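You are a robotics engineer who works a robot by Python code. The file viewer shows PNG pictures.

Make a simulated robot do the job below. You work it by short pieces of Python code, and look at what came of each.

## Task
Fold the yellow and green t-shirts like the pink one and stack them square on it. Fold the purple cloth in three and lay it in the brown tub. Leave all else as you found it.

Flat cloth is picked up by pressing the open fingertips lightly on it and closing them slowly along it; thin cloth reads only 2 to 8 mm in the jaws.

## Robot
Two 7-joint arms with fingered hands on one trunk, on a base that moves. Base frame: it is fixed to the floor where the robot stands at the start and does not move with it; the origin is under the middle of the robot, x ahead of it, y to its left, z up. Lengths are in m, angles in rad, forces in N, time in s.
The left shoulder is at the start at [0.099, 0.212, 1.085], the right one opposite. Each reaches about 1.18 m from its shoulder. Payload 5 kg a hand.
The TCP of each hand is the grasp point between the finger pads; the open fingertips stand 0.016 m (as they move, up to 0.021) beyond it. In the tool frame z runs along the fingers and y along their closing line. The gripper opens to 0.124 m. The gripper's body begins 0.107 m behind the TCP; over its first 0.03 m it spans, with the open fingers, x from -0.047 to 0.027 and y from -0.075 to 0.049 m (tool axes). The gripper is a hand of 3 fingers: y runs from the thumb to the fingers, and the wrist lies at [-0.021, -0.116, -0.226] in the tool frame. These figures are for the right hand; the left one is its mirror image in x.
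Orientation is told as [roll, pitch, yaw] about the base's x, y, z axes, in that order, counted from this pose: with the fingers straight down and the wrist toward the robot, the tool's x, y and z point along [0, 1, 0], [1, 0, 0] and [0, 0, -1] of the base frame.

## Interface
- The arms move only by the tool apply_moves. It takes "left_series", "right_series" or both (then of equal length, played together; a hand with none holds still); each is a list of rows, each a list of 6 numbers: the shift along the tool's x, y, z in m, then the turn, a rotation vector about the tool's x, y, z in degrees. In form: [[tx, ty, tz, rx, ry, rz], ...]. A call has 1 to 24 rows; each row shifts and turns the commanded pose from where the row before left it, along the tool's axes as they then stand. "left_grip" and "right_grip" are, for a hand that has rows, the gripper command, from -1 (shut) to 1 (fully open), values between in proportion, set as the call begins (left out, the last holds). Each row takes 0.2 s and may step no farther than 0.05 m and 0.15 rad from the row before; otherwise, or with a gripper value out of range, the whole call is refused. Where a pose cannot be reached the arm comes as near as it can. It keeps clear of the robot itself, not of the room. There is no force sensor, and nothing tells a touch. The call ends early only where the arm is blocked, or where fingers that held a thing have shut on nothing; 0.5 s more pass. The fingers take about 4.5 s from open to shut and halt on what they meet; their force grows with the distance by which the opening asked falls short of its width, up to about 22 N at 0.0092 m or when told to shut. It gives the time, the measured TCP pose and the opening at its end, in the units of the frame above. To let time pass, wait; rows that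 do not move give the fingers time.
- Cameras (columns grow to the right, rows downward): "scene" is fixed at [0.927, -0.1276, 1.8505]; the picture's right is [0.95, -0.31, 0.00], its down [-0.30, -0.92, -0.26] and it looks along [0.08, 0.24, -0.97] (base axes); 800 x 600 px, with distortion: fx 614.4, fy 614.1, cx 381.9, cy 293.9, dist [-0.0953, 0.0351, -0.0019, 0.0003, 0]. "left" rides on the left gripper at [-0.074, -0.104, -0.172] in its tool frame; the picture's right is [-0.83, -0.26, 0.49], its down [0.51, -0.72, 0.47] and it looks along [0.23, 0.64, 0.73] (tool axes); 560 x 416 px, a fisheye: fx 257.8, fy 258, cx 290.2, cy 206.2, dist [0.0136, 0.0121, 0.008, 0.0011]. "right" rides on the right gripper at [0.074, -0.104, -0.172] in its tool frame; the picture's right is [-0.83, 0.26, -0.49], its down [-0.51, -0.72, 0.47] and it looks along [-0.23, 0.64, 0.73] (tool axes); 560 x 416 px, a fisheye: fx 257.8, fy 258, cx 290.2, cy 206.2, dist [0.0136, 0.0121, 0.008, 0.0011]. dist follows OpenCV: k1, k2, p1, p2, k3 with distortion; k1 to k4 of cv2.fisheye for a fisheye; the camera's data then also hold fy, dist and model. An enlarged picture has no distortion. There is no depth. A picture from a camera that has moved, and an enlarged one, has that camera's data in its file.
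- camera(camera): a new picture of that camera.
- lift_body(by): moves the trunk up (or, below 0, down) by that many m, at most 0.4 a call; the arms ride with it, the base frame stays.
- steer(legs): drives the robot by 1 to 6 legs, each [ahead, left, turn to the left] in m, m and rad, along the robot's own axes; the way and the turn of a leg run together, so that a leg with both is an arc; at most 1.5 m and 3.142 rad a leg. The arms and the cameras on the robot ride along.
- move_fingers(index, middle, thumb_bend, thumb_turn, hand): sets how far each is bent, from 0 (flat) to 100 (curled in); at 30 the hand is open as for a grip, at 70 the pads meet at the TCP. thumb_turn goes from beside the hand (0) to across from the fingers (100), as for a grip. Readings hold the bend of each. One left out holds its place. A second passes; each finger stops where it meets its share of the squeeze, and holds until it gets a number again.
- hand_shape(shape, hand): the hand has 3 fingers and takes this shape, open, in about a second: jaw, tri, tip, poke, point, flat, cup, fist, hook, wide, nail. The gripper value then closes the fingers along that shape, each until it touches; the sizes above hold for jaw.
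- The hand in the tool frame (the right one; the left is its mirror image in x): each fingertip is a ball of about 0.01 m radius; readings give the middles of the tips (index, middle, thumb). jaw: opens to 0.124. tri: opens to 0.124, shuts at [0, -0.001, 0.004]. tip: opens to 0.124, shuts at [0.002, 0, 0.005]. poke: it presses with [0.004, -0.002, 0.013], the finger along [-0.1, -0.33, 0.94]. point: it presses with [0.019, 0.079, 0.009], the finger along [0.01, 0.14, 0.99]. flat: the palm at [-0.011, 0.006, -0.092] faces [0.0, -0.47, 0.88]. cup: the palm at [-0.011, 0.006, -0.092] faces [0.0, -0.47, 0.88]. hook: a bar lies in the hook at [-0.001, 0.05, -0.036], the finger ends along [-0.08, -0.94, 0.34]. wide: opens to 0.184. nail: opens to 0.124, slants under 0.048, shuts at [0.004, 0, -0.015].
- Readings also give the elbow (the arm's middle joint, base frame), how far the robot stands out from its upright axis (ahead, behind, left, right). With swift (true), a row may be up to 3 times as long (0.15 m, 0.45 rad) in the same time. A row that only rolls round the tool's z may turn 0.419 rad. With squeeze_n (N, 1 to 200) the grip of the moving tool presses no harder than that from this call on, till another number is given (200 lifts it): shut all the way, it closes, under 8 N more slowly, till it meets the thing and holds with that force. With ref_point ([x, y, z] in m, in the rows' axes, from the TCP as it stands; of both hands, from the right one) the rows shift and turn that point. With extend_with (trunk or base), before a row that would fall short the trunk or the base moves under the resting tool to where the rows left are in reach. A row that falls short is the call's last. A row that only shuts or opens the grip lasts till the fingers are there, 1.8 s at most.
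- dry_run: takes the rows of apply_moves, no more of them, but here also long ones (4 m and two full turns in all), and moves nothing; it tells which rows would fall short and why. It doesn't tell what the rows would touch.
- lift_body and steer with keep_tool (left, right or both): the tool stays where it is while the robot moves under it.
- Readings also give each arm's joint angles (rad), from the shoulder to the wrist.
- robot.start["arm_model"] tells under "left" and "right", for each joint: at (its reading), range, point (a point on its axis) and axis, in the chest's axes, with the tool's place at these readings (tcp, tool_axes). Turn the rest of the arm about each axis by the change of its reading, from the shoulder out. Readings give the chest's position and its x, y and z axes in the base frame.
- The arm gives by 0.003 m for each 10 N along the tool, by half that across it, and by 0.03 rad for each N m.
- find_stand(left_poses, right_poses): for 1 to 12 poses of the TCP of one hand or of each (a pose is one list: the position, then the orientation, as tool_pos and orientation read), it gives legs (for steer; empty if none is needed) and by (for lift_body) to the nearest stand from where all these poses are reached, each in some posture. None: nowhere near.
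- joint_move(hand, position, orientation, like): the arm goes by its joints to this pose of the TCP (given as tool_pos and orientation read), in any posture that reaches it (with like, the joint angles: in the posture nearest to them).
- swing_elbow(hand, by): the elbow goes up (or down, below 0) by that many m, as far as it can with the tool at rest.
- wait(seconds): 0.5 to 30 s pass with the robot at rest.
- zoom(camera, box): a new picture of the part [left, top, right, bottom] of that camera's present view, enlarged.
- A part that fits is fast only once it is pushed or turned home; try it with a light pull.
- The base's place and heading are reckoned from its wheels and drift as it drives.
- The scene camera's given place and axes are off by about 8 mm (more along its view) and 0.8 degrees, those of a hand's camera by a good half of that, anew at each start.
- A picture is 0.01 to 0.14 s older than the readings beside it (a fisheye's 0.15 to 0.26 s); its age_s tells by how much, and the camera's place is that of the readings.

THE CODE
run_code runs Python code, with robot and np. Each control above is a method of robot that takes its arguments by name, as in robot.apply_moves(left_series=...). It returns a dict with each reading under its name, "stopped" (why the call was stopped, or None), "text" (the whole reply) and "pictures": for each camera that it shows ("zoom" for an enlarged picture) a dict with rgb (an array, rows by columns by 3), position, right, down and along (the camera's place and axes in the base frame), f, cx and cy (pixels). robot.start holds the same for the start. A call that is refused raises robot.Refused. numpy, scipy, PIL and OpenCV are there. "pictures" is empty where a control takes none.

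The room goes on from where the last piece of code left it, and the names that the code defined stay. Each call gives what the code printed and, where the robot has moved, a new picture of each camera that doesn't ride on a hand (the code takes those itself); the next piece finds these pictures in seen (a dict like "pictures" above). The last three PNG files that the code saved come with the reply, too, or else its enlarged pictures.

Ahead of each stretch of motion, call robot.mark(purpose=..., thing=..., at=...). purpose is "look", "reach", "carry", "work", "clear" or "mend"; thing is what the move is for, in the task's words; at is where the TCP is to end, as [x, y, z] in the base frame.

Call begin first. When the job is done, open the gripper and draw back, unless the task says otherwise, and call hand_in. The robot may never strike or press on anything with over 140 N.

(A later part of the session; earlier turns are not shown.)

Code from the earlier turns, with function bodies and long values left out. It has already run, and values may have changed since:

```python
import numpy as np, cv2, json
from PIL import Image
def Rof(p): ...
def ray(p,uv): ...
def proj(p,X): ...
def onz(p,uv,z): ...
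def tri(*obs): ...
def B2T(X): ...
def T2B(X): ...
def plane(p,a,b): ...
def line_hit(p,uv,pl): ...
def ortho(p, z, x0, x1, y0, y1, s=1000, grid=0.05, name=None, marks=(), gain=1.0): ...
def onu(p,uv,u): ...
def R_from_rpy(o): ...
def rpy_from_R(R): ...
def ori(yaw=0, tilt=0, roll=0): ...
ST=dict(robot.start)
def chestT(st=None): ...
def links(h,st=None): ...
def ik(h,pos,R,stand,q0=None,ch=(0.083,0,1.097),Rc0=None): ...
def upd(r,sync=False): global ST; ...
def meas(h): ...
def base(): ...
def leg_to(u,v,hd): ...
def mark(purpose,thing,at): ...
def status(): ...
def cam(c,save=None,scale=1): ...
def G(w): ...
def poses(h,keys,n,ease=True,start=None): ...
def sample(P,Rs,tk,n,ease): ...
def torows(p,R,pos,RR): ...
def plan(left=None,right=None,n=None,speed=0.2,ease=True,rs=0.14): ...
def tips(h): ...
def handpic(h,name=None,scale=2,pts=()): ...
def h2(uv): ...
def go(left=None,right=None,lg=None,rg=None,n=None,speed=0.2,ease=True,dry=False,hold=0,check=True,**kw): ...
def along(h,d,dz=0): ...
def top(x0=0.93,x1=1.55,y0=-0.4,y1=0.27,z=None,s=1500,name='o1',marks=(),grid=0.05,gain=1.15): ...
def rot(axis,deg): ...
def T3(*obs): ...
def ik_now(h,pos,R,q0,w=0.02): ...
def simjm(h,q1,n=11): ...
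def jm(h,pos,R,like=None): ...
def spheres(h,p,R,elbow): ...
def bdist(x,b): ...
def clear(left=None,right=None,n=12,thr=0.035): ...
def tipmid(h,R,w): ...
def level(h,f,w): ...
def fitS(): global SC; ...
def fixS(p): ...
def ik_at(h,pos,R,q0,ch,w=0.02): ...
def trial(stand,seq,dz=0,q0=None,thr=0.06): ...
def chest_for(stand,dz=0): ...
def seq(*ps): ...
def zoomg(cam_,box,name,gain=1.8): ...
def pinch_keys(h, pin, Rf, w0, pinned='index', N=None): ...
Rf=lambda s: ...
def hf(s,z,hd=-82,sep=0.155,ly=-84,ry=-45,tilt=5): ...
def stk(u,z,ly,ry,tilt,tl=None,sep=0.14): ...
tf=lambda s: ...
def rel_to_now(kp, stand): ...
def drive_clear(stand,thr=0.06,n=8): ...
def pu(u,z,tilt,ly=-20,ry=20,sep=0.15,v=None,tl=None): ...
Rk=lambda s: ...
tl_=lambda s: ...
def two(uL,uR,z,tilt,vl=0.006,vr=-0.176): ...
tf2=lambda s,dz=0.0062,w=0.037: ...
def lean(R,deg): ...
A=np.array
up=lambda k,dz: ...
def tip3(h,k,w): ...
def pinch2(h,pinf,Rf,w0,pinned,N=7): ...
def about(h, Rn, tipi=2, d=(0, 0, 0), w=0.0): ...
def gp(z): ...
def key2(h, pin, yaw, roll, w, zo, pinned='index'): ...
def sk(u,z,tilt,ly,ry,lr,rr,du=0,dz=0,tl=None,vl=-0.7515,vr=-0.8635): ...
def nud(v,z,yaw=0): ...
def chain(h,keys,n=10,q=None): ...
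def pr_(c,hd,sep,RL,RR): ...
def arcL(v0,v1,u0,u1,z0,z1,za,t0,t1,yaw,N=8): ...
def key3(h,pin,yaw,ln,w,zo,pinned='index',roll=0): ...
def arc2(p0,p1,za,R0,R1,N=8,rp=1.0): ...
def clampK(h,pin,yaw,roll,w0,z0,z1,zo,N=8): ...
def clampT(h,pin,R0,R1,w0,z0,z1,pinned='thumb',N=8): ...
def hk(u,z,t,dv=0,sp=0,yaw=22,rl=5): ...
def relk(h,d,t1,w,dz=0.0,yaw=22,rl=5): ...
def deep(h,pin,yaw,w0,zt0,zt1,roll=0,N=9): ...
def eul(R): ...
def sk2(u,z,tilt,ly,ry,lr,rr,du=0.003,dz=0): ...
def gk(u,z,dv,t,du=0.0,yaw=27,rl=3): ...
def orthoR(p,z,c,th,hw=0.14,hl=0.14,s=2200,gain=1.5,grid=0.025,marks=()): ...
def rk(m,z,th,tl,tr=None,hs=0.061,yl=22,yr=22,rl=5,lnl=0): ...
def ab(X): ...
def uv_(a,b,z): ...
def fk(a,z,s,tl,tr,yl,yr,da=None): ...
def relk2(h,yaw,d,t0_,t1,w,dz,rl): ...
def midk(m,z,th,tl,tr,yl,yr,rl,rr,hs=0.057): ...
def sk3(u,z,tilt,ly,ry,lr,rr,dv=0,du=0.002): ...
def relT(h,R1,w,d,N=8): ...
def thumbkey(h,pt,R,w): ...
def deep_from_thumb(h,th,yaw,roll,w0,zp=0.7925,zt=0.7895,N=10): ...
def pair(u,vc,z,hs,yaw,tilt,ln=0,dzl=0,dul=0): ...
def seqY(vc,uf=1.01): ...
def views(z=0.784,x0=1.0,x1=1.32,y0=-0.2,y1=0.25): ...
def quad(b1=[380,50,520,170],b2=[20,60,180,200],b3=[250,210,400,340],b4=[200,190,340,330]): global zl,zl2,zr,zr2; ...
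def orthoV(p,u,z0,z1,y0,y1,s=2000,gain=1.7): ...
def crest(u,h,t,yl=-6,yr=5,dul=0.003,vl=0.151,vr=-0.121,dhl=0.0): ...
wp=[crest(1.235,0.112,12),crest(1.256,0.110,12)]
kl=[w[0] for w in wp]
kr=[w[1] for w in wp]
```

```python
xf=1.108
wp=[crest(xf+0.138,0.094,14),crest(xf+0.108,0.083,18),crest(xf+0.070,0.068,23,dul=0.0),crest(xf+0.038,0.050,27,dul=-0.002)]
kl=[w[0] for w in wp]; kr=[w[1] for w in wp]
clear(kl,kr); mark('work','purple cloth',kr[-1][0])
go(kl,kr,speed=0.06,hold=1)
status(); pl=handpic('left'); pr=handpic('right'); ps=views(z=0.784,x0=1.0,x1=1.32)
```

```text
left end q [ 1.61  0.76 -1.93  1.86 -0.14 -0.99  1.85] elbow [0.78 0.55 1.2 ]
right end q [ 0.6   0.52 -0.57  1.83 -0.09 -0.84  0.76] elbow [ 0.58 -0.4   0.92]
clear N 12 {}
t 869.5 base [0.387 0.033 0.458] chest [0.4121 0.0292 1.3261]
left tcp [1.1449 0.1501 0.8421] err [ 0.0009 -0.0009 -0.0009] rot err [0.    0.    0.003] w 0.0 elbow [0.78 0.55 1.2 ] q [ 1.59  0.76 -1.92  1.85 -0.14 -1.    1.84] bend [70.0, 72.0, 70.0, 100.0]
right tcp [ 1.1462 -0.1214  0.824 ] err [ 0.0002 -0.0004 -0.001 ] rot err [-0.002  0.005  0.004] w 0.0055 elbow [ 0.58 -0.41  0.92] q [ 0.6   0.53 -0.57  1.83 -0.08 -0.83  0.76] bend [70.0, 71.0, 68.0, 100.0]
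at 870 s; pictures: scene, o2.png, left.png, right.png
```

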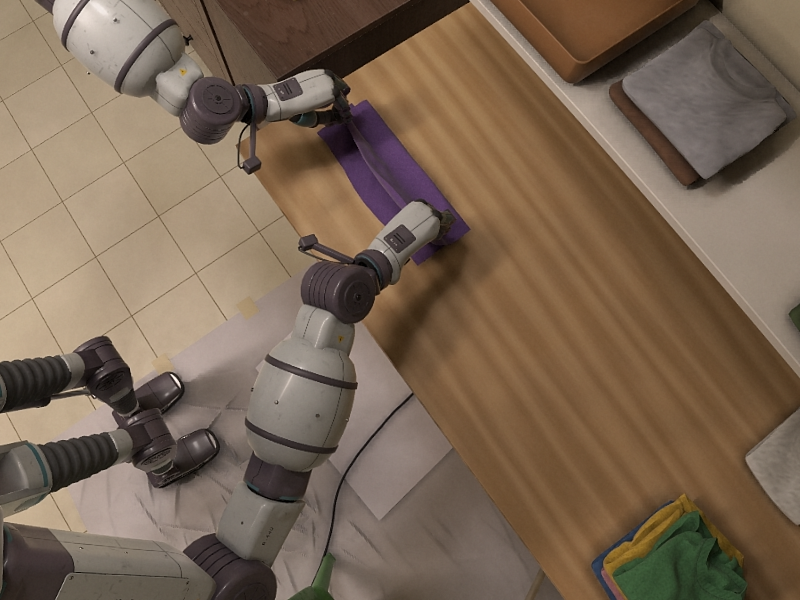

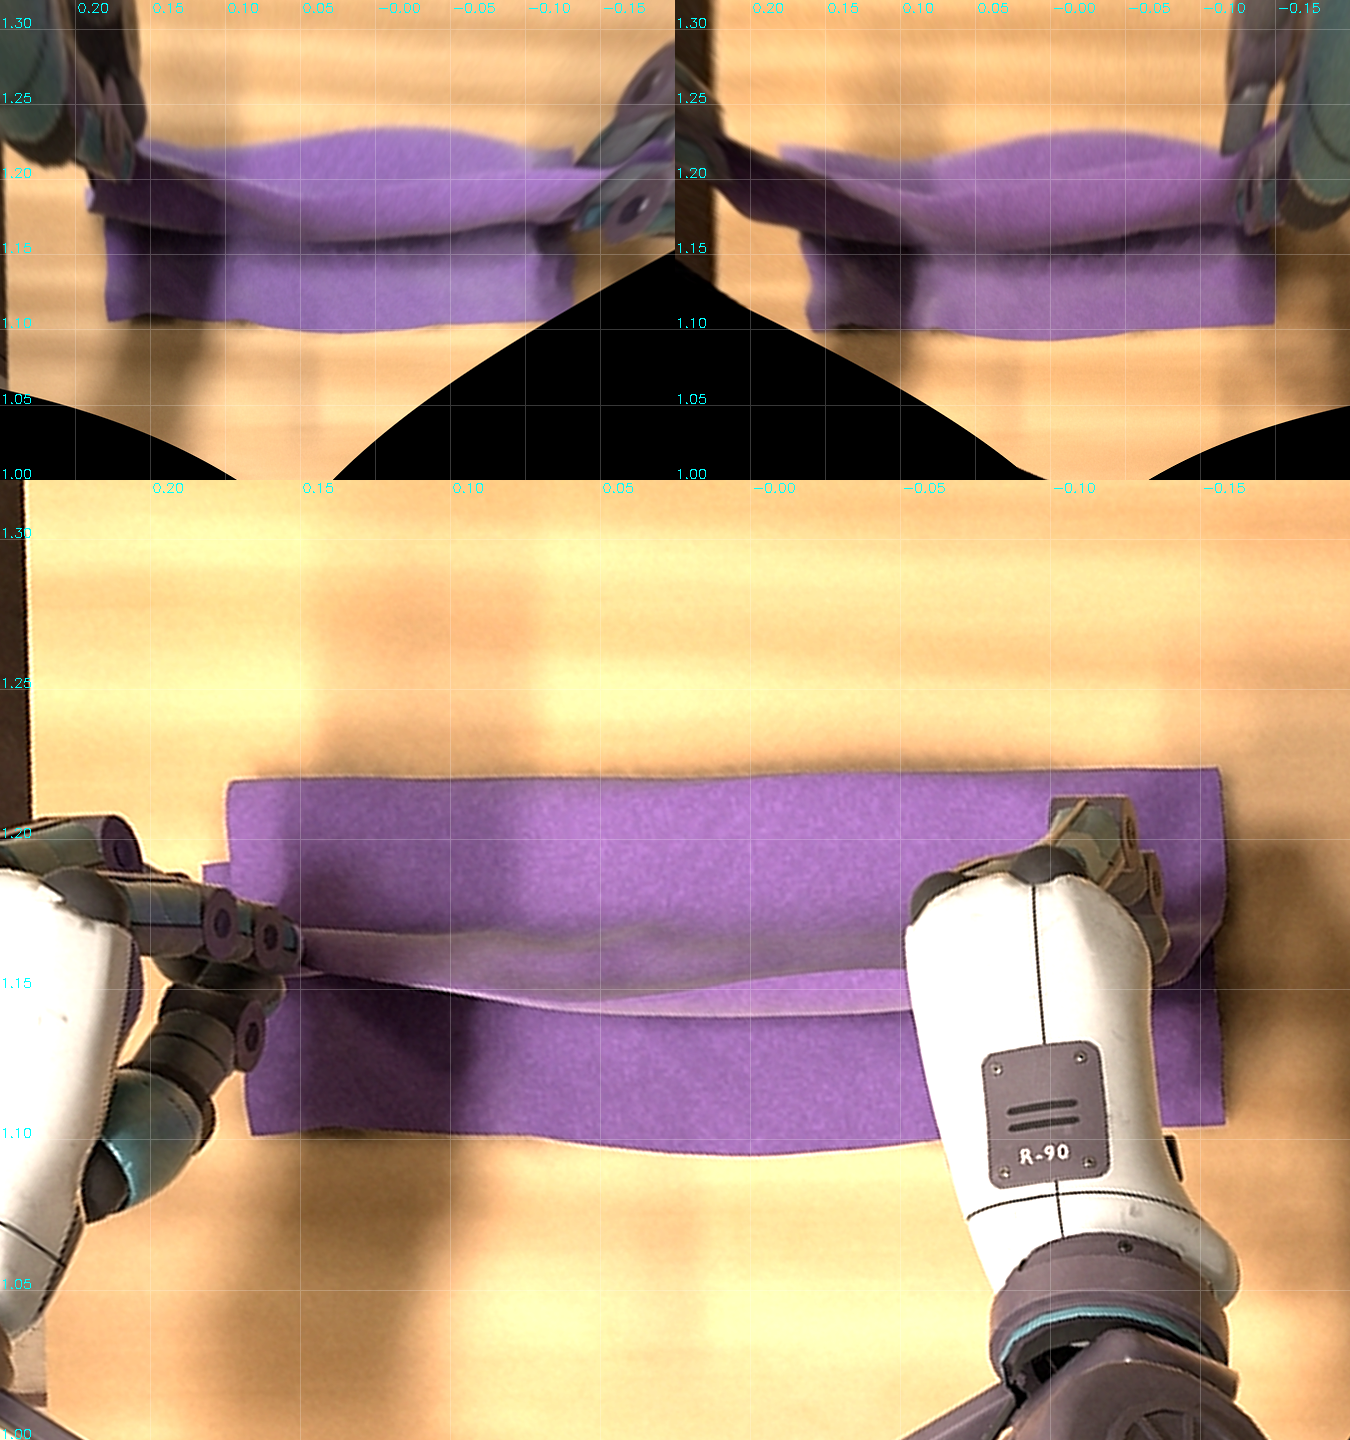

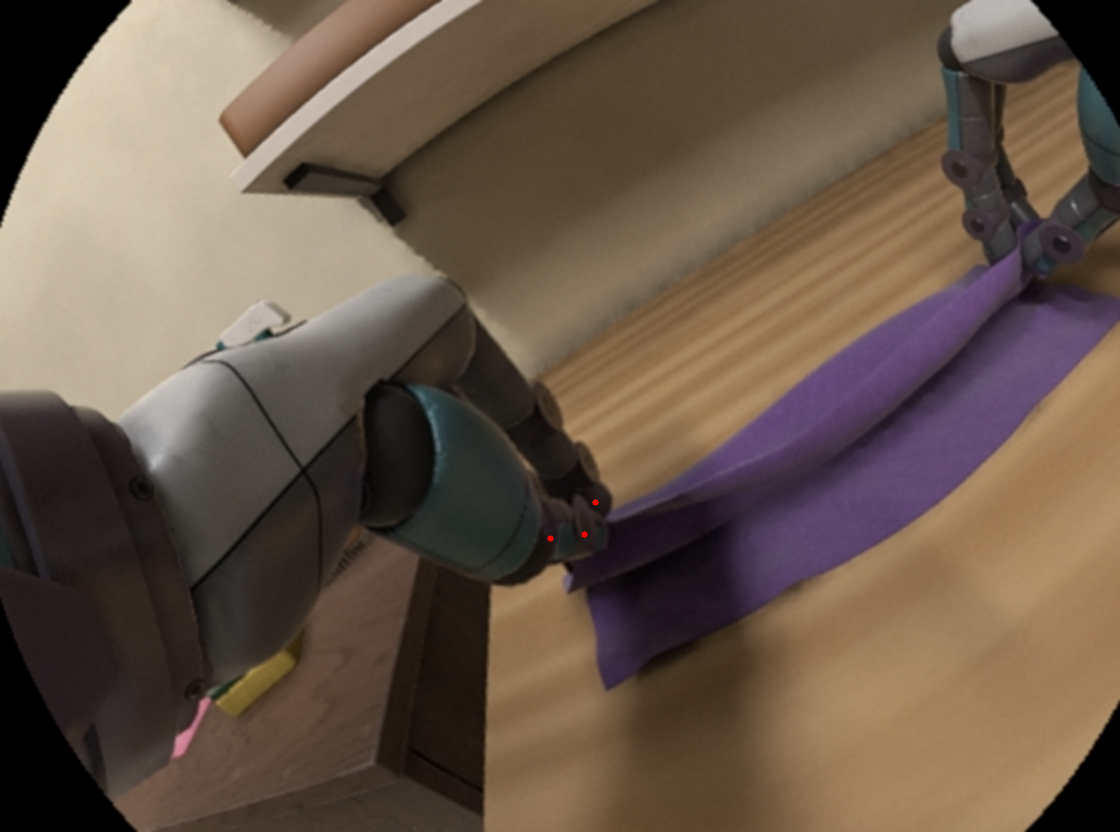

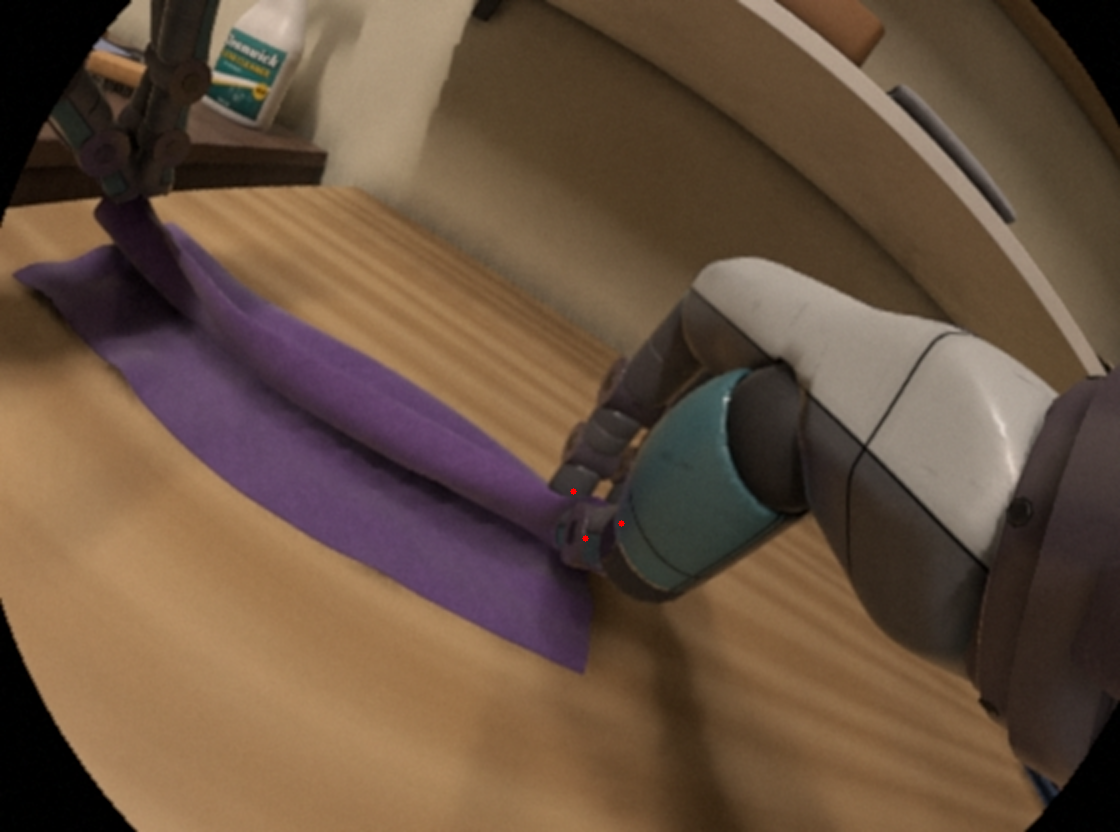

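```python
kl=[(A([1.118,0.151,0.826]),ori(-6,30,0)),(A([1.103,0.151,0.810]),ori(-6,32,0))]
kr=[(A([1.126,-0.121,0.815]),ori(5,32,0)),(A([1.113,-0.121,0.807]),ori(5,36,0))]
clear(kl,kr,thr=0.06); mark('work','purple cloth',kr[-1][0])
go(kl,kr,speed=0.04,hold=1)
status(); pl=handpic('left'); pr=handpic('right'); ps=views(z=0.784,x0=1.0,x1=1.32)
```

```text
left end q [ 1.49  0.78 -1.93  1.89 -0.36 -1.08  1.94] elbow [0.76 0.55 1.16]
right end q [ 0.43  0.47 -0.49  1.86 -0.36 -0.64  0.87] elbow [ 0.51 -0.39  0.89]
clear N 12 {('left', 'thumbbase', 'table'): (0.046, 11), ('right', 'elbow', 'chair'): (0.036, 10), ('right', 'thumbbase', 'table'): (0.037, 11)}
t 871.7 base [0.387 0.033 0.458] chest [0.4121 0.0291 1.3261]
left tcp [1.1037 0.1504 0.81  ] err [ 0.0007 -0.0006 -0.    ] rot err [0.004 0.001 0.003] w 0.0 elbow [0.76 0.55 1.16] q [ 1.49  0.78 -1.93  1.89 -0.36 -1.08  1.94] bend [70.0, 72.0, 70.0, 100.0]
right tcp [ 1.1136 -0.1217  0.8067] err [ 0.0006 -0.0007 -0.0003] rot err [ 0.002 -0.002  0.001] w 0.0053 elbow [ 0.51 -0.39  0.89] q [ 0.43  0.48 -0.49  1.86 -0.36 -0.64  0.88] bend [70.0, 71.0, 68.0, 100.0]
at 872 s; pictures: scene, o2.png, left.png, right.png
```

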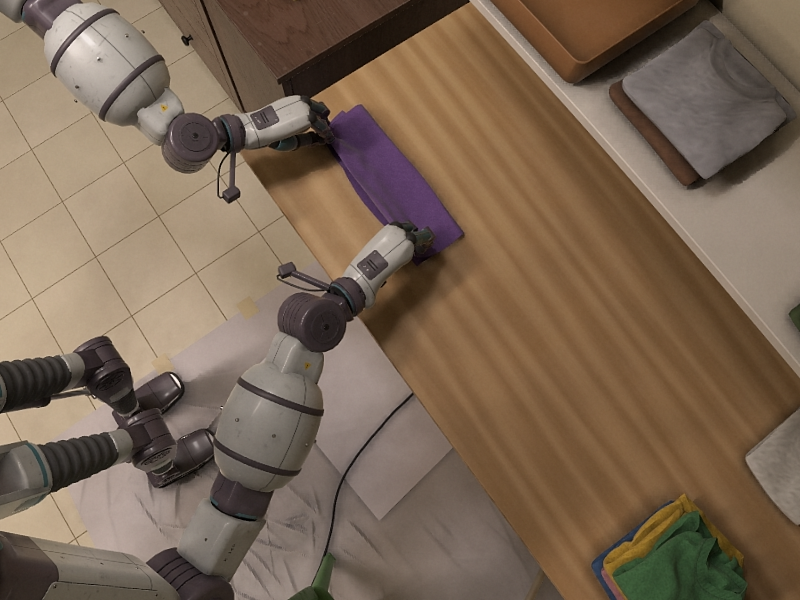

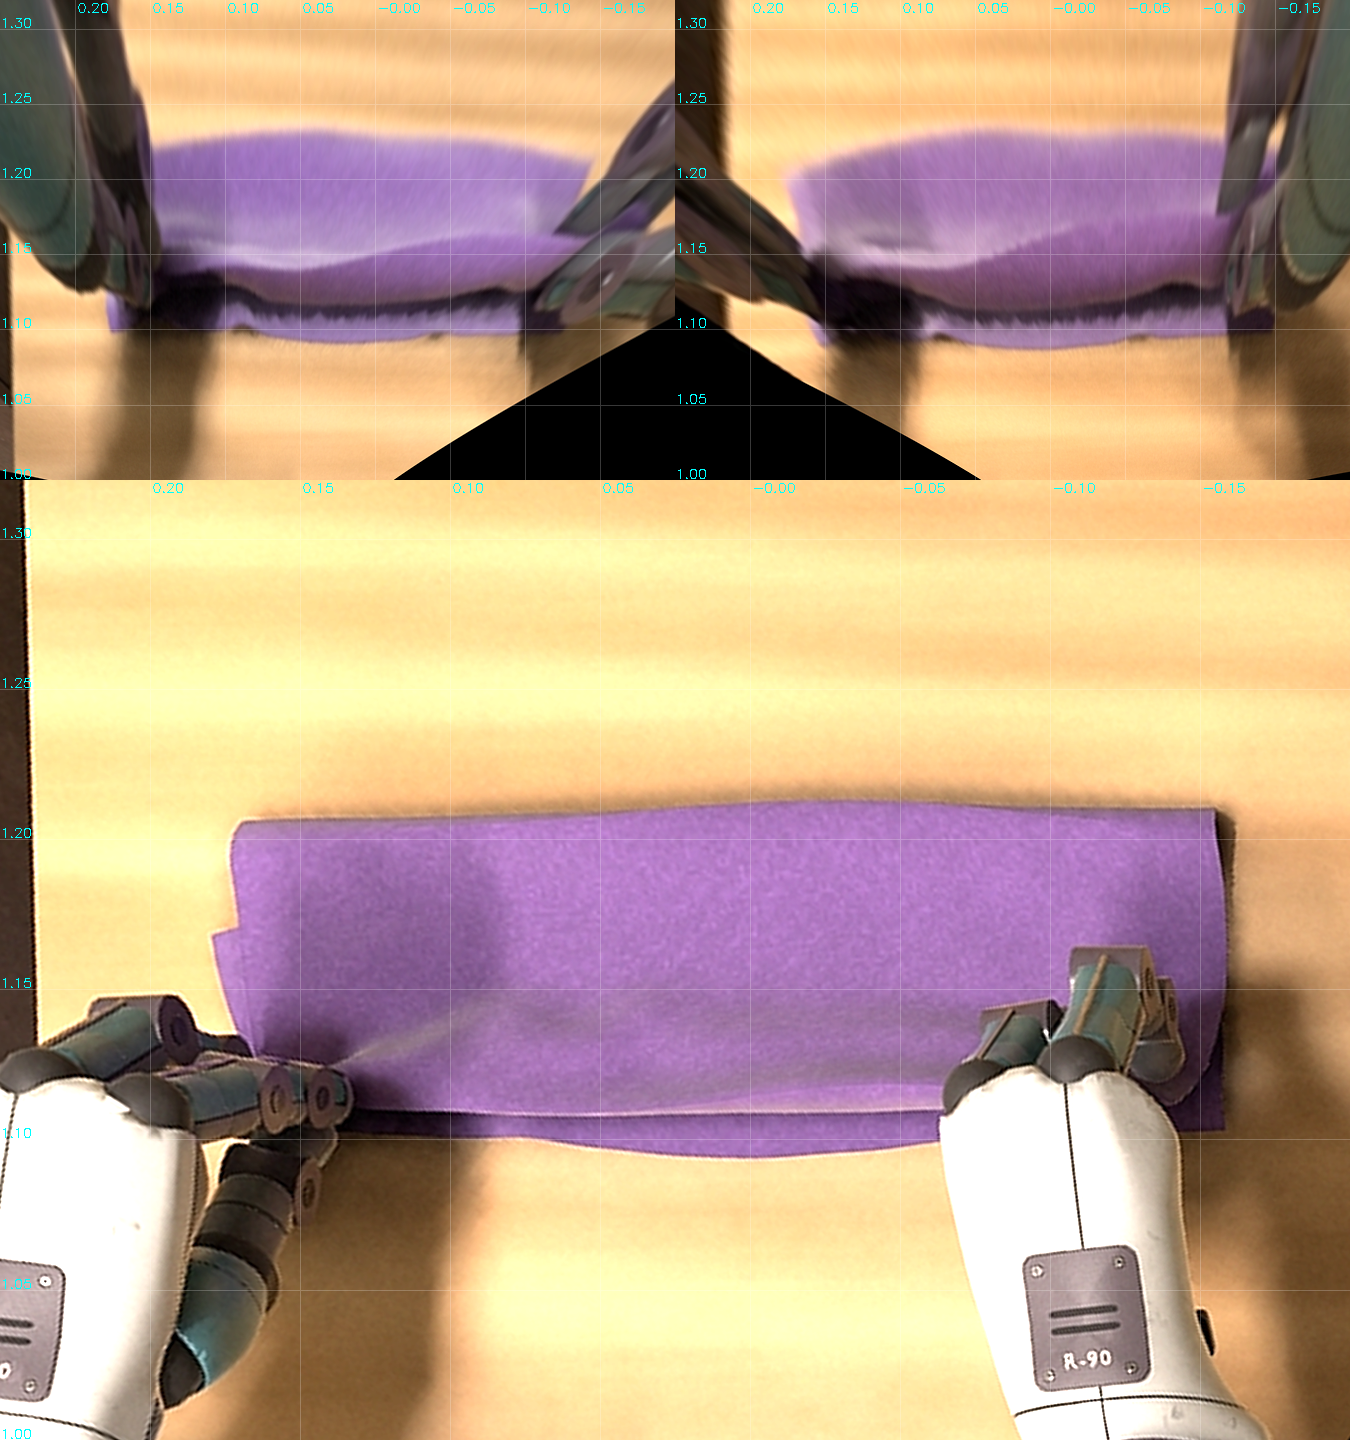

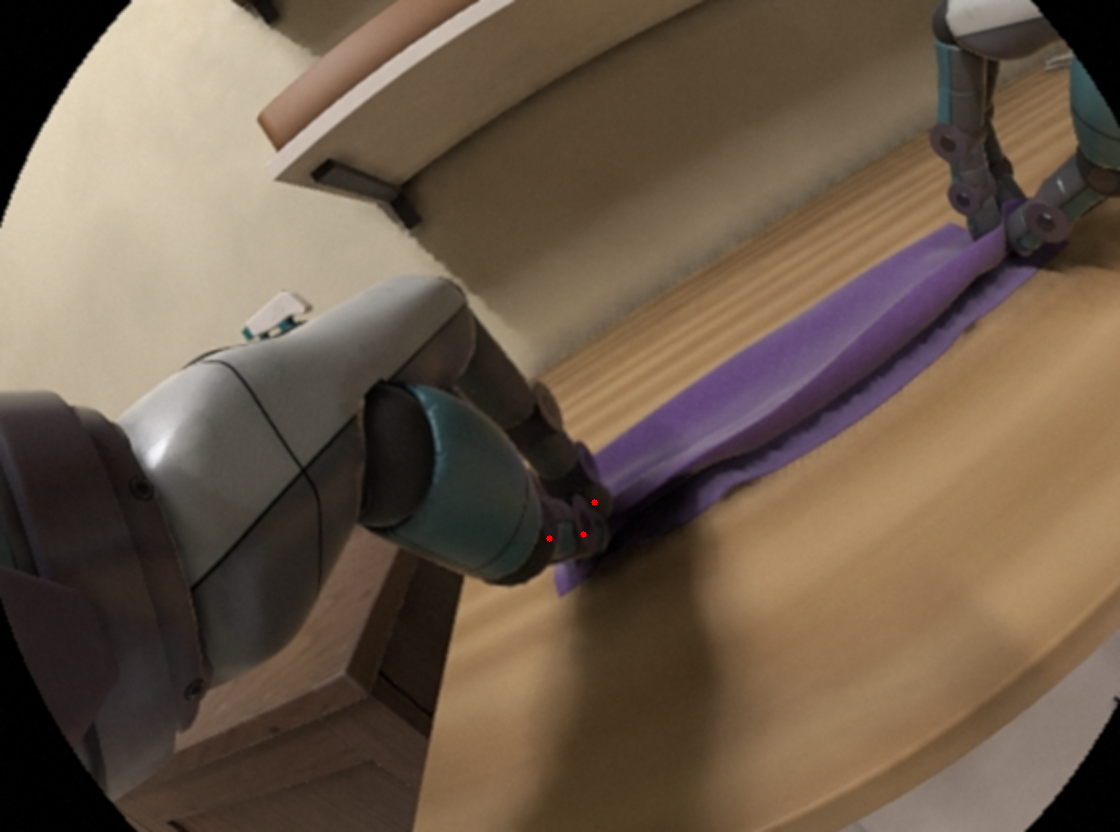

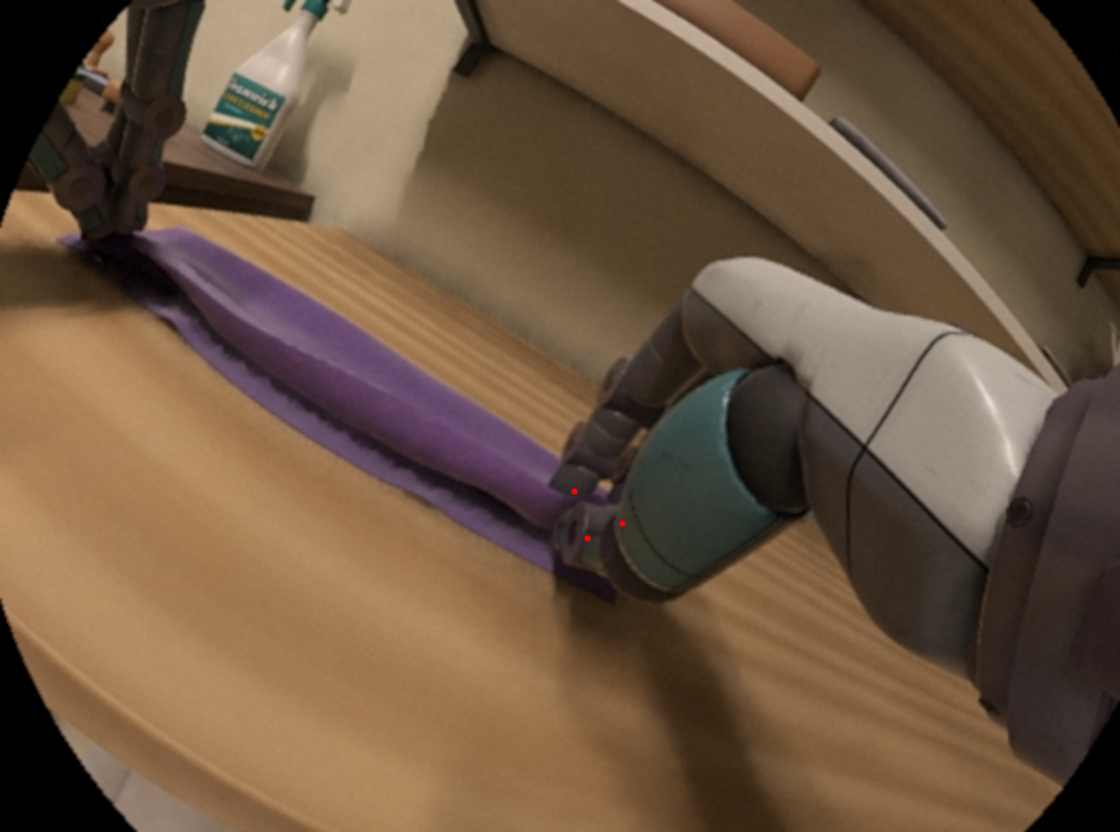

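```python
zoomg('scene',[405,205,480,275],'z1',2.2); zoomg('scene',[300,90,400,170],'z6',2.2)
quad([440,70,560,180],[10,80,140,200],[250,210,400,340],[200,200,340,330])
Image.open('z6.png').save('z6.png'); zoomg('scene',[405,205,480,275],'z7',2.2)
print(tips('left').round(4),tips('right').round(4))
```

```text
[[1.1111 0.1407 0.8084]
 [1.1074 0.1654 0.8068]
 [1.0996 0.1498 0.8044]] [[ 1.1222 -0.1116  0.8094]
 [ 1.1222 -0.137   0.8081]
 [ 1.1069 -0.1235  0.8005]]
at 872 s; pictures: z5.png, z6.png, z7.png
```

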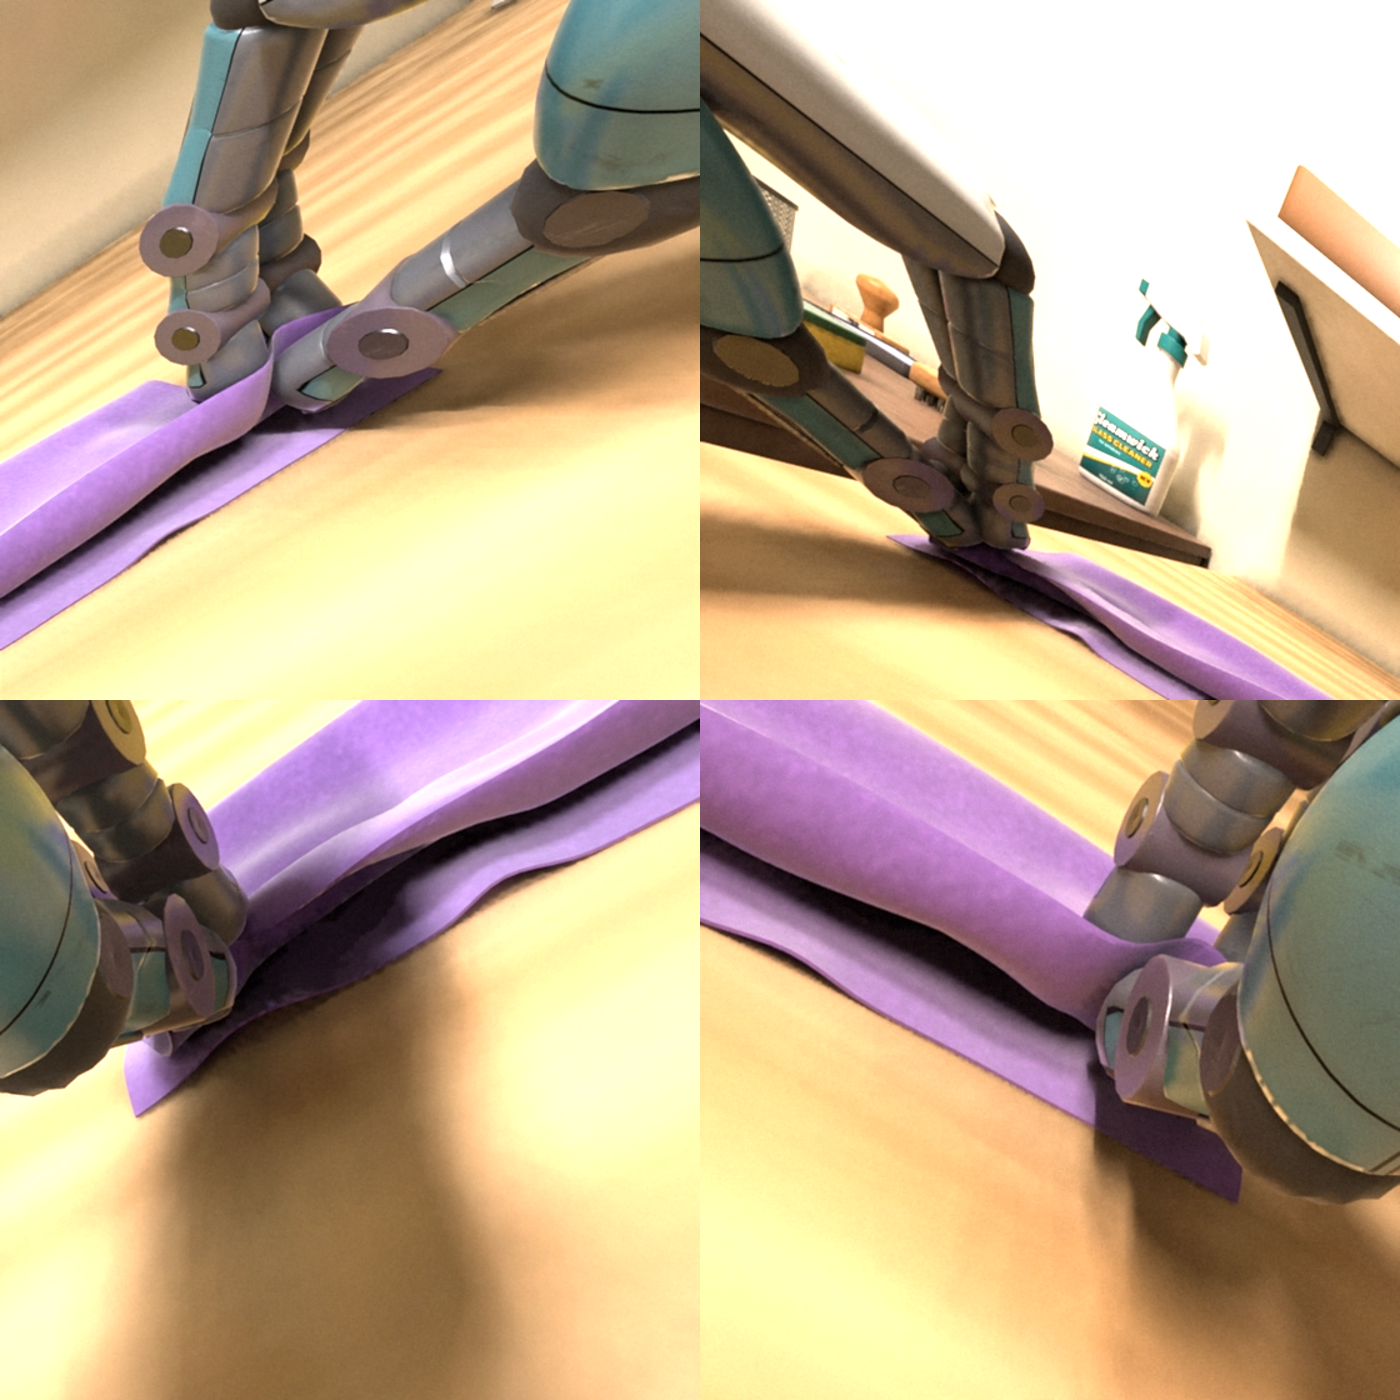

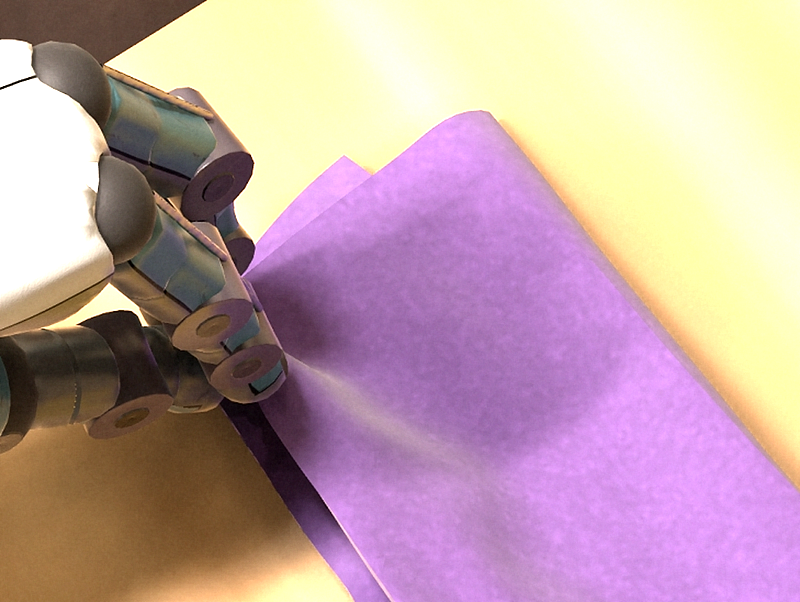

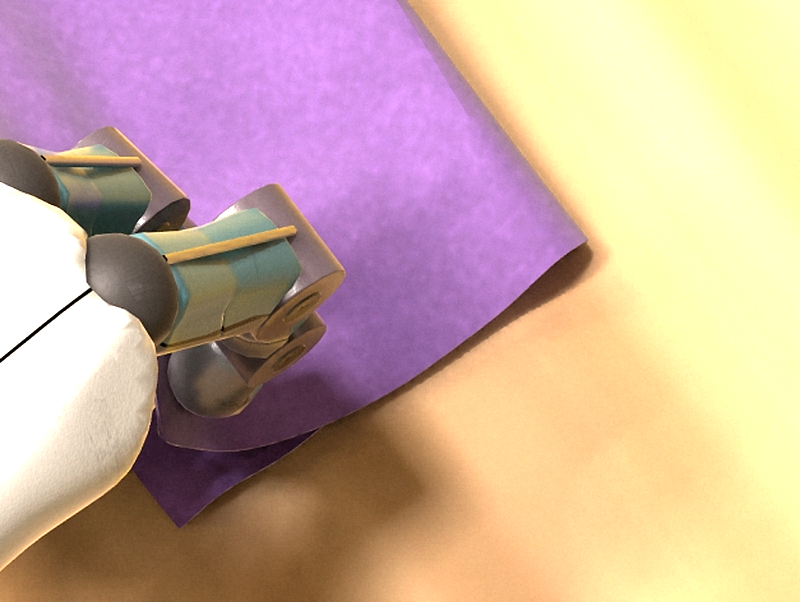

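```python
def fk_key(h,fc,R,w):
    t=tip3(h,(np.zeros(3),R),w); return (A(fc)-(t[0]+t[1])/2,R)
def pairF(u,z,t,w,vl=0.152,vr=-0.124,dul=0.004,yaw=4):
    return fk_key('left',(u+dul,vl,z),ori(-yaw,t,0),w),fk_key('right',(u,vr,z),ori(yaw,t,0),w)
seq=[pairF(1.139,0.795,2,0.04),pairF(1.07,0.795,2,0.04),pairF(1.015,0.795,4,0.04),pairF(0.995,0.795,20,0.04),pairF(0.973,0.795,42,0.04),pairF(0.973,0.795,35,0.008),pairF(1.0,0.95,25,0.008)]
st=(0.387,0.033,0.458)
trial(st,seq)
ql=np.array(ST['left_joint angles']); 
qq=np.array([1.15,0.9,-1.3,1.86,-0.1,-0.9,1.4])
trial(st,seq,q0={'left':ql,'right':ql})
ol=ortho(pl,0.78,0.92,1.14,-0.2,0.26,s=1500,gain=1.3,grid=0.02); orr=ortho(pr,0.78,0.92,1.14,-0.2,0.26,s=1500,gain=1.3,grid=0.02)
Image.fromarray(np.vstack([ol,orr])).save('o2.png')
```

```text
stand (0.387, 0.033, 0.458) 0
0  | l e0.000 q2 0.70 q4 1.77 q6 -0.92 elb [0.81 0.53 1.23] {} | r e0.000 q2 0.49 q4 1.79 q6 -1.26 elb [ 0.62 -0.39  0.93] {} (0.097, 'cam', 'cam')
1  | l e0.000 q2 0.77 q4 1.94 q6 -1.02 elb [0.78 0.55 1.22] {} | r e0.000 q2 0.54 q4 1.96 q6 -1.30 elb [ 0.57 -0.41  0.92] {'chair': (0.049, 'elbow')} (0.097, 'cam', 'cam')
2  | l e0.000 q2 0.81 q4 2.08 q6 -1.11 elb [0.76 0.57 1.21] {} | r e0.000 q2 0.58 q4 2.10 q6 -1.29 elb [ 0.52 -0.43  0.92] {'chair': (0.041, 'elbow')} (0.098, 'cam', 'cam')
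3  | l e0.000 q2 0.84 q4 2.14 q6 -1.25 elb [0.74 0.58 1.16] {} | r e0.000 q2 0.58 q4 2.15 q6 -0.98 elb [ 0.44 -0.43  0.91] {'chair': (0.032, 'elbow')} (0.103, 'cam', 'cam')
4  | l e0.000 q2 0.79 q4 2.06 q6 -1.47 elb [0.72 0.56 1.11] {} | r e0.001 q2 0.29 q4 2.07 q6 -0.38 elb [ 0.3  -0.31  0.88] {} (0.108, 'cam', 'cam')
5  | l e0.000 q2 0.82 q4 2.11 q6 -1.39 elb [0.73 0.57 1.13] {} | r e0.000 q2 0.40 q4 2.13 q6 -0.61 elb [ 0.34 -0.36  0.88] {'chair': (0.051, 'elbow')} (0.105, 'cam', 'cam')
6  | l e0.000 q2 0.92 q4 2.35 q6 -1.33 elb [0.74 0.6  1.24] {} | r e0.000 q2 0.50 q4 2.37 q6 -1.22 elb [ 0.48 -0.4   0.89] {'chair': (0.03, 'elbow')} (0.103, 'cam', 'cam')
stand (0.387, 0.033, 0.458) 0
0  | l e0.000 q2 0.70 q4 1.77 q6 -0.92 elb [0.81 0.53 1.23] {} | r e0.000 q2 0.76 q4 1.79 q6 -0.88 elb [ 0.79 -0.49  1.24] {} (0.097, 'cam', 'cam')
1  | l e0.000 q2 0.77 q4 1.94 q6 -1.02 elb [0.78 0.55 1.22] {} | r e0.000 q2 0.83 q4 1.96 q6 -0.98 elb [ 0.77 -0.51  1.23] {} (0.097, 'cam', 'cam')
2  | l e0.000 q2 0.81 q4 2.08 q6 -1.11 elb [0.76 0.57 1.21] {} | r e0.000 q2 0.88 q4 2.10 q6 -1.07 elb [ 0.75 -0.53  1.22] {} (0.098, 'cam', 'cam')
3  | l e0.000 q2 0.84 q4 2.14 q6 -1.25 elb [0.74 0.58 1.16] {} | r e0.000 q2 0.91 q4 2.15 q6 -1.20 elb [ 0.72 -0.54  1.18] {} (0.103, 'cam', 'cam')
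4  | l e0.000 q2 0.79 q4 2.06 q6 -1.47 elb [0.72 0.56 1.11] {} | r e0.000 q2 0.87 q4 2.07 q6 -1.44 elb [ 0.7  -0.53  1.12] {} (0.108, 'cam', 'cam')
5  | l e0.000 q2 0.82 q4 2.11 q6 -1.39 elb [0.73 0.57 1.13] {} | r e0.000 q2 0.89 q4 2.13 q6 -1.35 elb [ 0.71 -0.53  1.14] {} (0.105, 'cam', 'cam')
6  | l e0.000 q2 0.92 q4 2.35 q6 -1.33 elb [0.74 0.6  1.24] {} | r e0.000 q2 1.01 q4 2.37 q6 -1.28 elb [ 0.71 -0.57  1.25] {} (0.103, 'cam', 'cam')
at 872 s; pictures: o2.png
```

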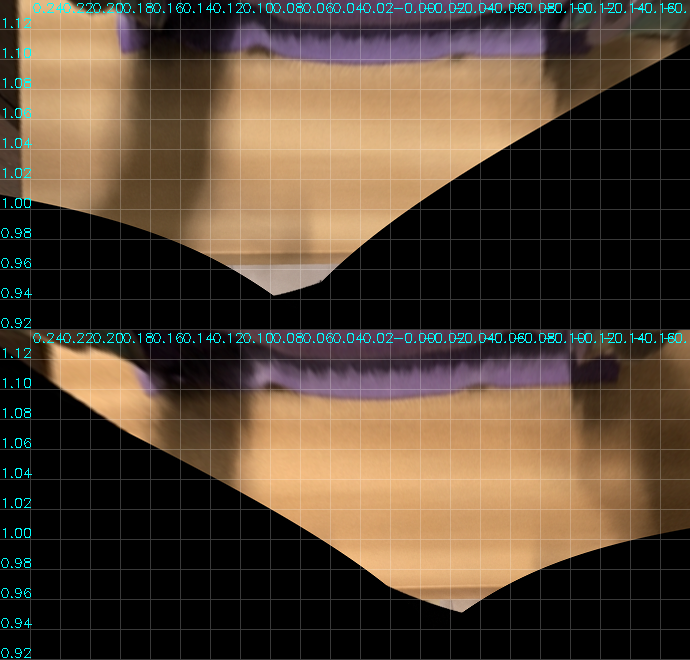

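```python
W=0.04
def fk2(h,u,v,z,t,w,yaw=4): return fk_key(h,(u,v,z),ori(-yaw if h=='left' else yaw,t,0),w)
kl=[fk2('left',1.114,0.153,0.812,26,0.012,5),fk2('left',1.128,0.153,0.818,14,0.027),fk2('left',1.143,0.153,0.818,3,W)]
kr=[fk2('right',1.124,-0.124,0.813,29,0.016,5),fk2('right',1.131,-0.124,0.818,15,0.029),fk2('right',1.139,-0.124,0.818,3,W)]
clear(kl,kr); mark('clear','purple cloth',kr[-1][0])
go(kl,kr,G(W),G(W),n=9)
mark('reach','purple cloth',kr[-1][0])
upd(robot.swing_elbow(hand='right',by=0.17))
status(); pl=handpic('left'); pr=handpic('right'); ps=views(z=0.786,x0=0.94,x1=1.26)
```

```text
left end q [ 1.73  0.71 -1.97  1.81  0.51 -0.93  1.54] elbow [0.8  0.53 1.24]
right end q [ 0.75  0.54 -0.61  1.83  0.3  -1.27  0.62] elbow [ 0.63 -0.41  0.95]
clear N 12 {}
t 875.9 base [0.387 0.033 0.458] chest [0.412  0.0293 1.3261]
left tcp [1.1135 0.151  0.821 ] err [ 0.0009 -0.0006 -0.0003] rot err [ 0.001 -0.002 -0.001] w 0.0367 elbow [0.81 0.53 1.24] q [ 1.74  0.71 -1.98  1.81  0.51 -0.93  1.55] bend [57.0, 57.0, 58.0, 100.0]
right tcp [ 1.1092 -0.1232  0.8207] err [ 0.0006 -0.0006 -0.0006] rot err [ 0.    -0.002  0.003] w 0.0418 elbow [ 0.72 -0.5   1.11] q [ 1.25  0.81 -1.34  1.83  0.46 -1.07  1.13] bend [57.0, 57.0, 56.0, 100.0]
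at 876 s; pictures: scene, o2.png, left.png, right.png
```

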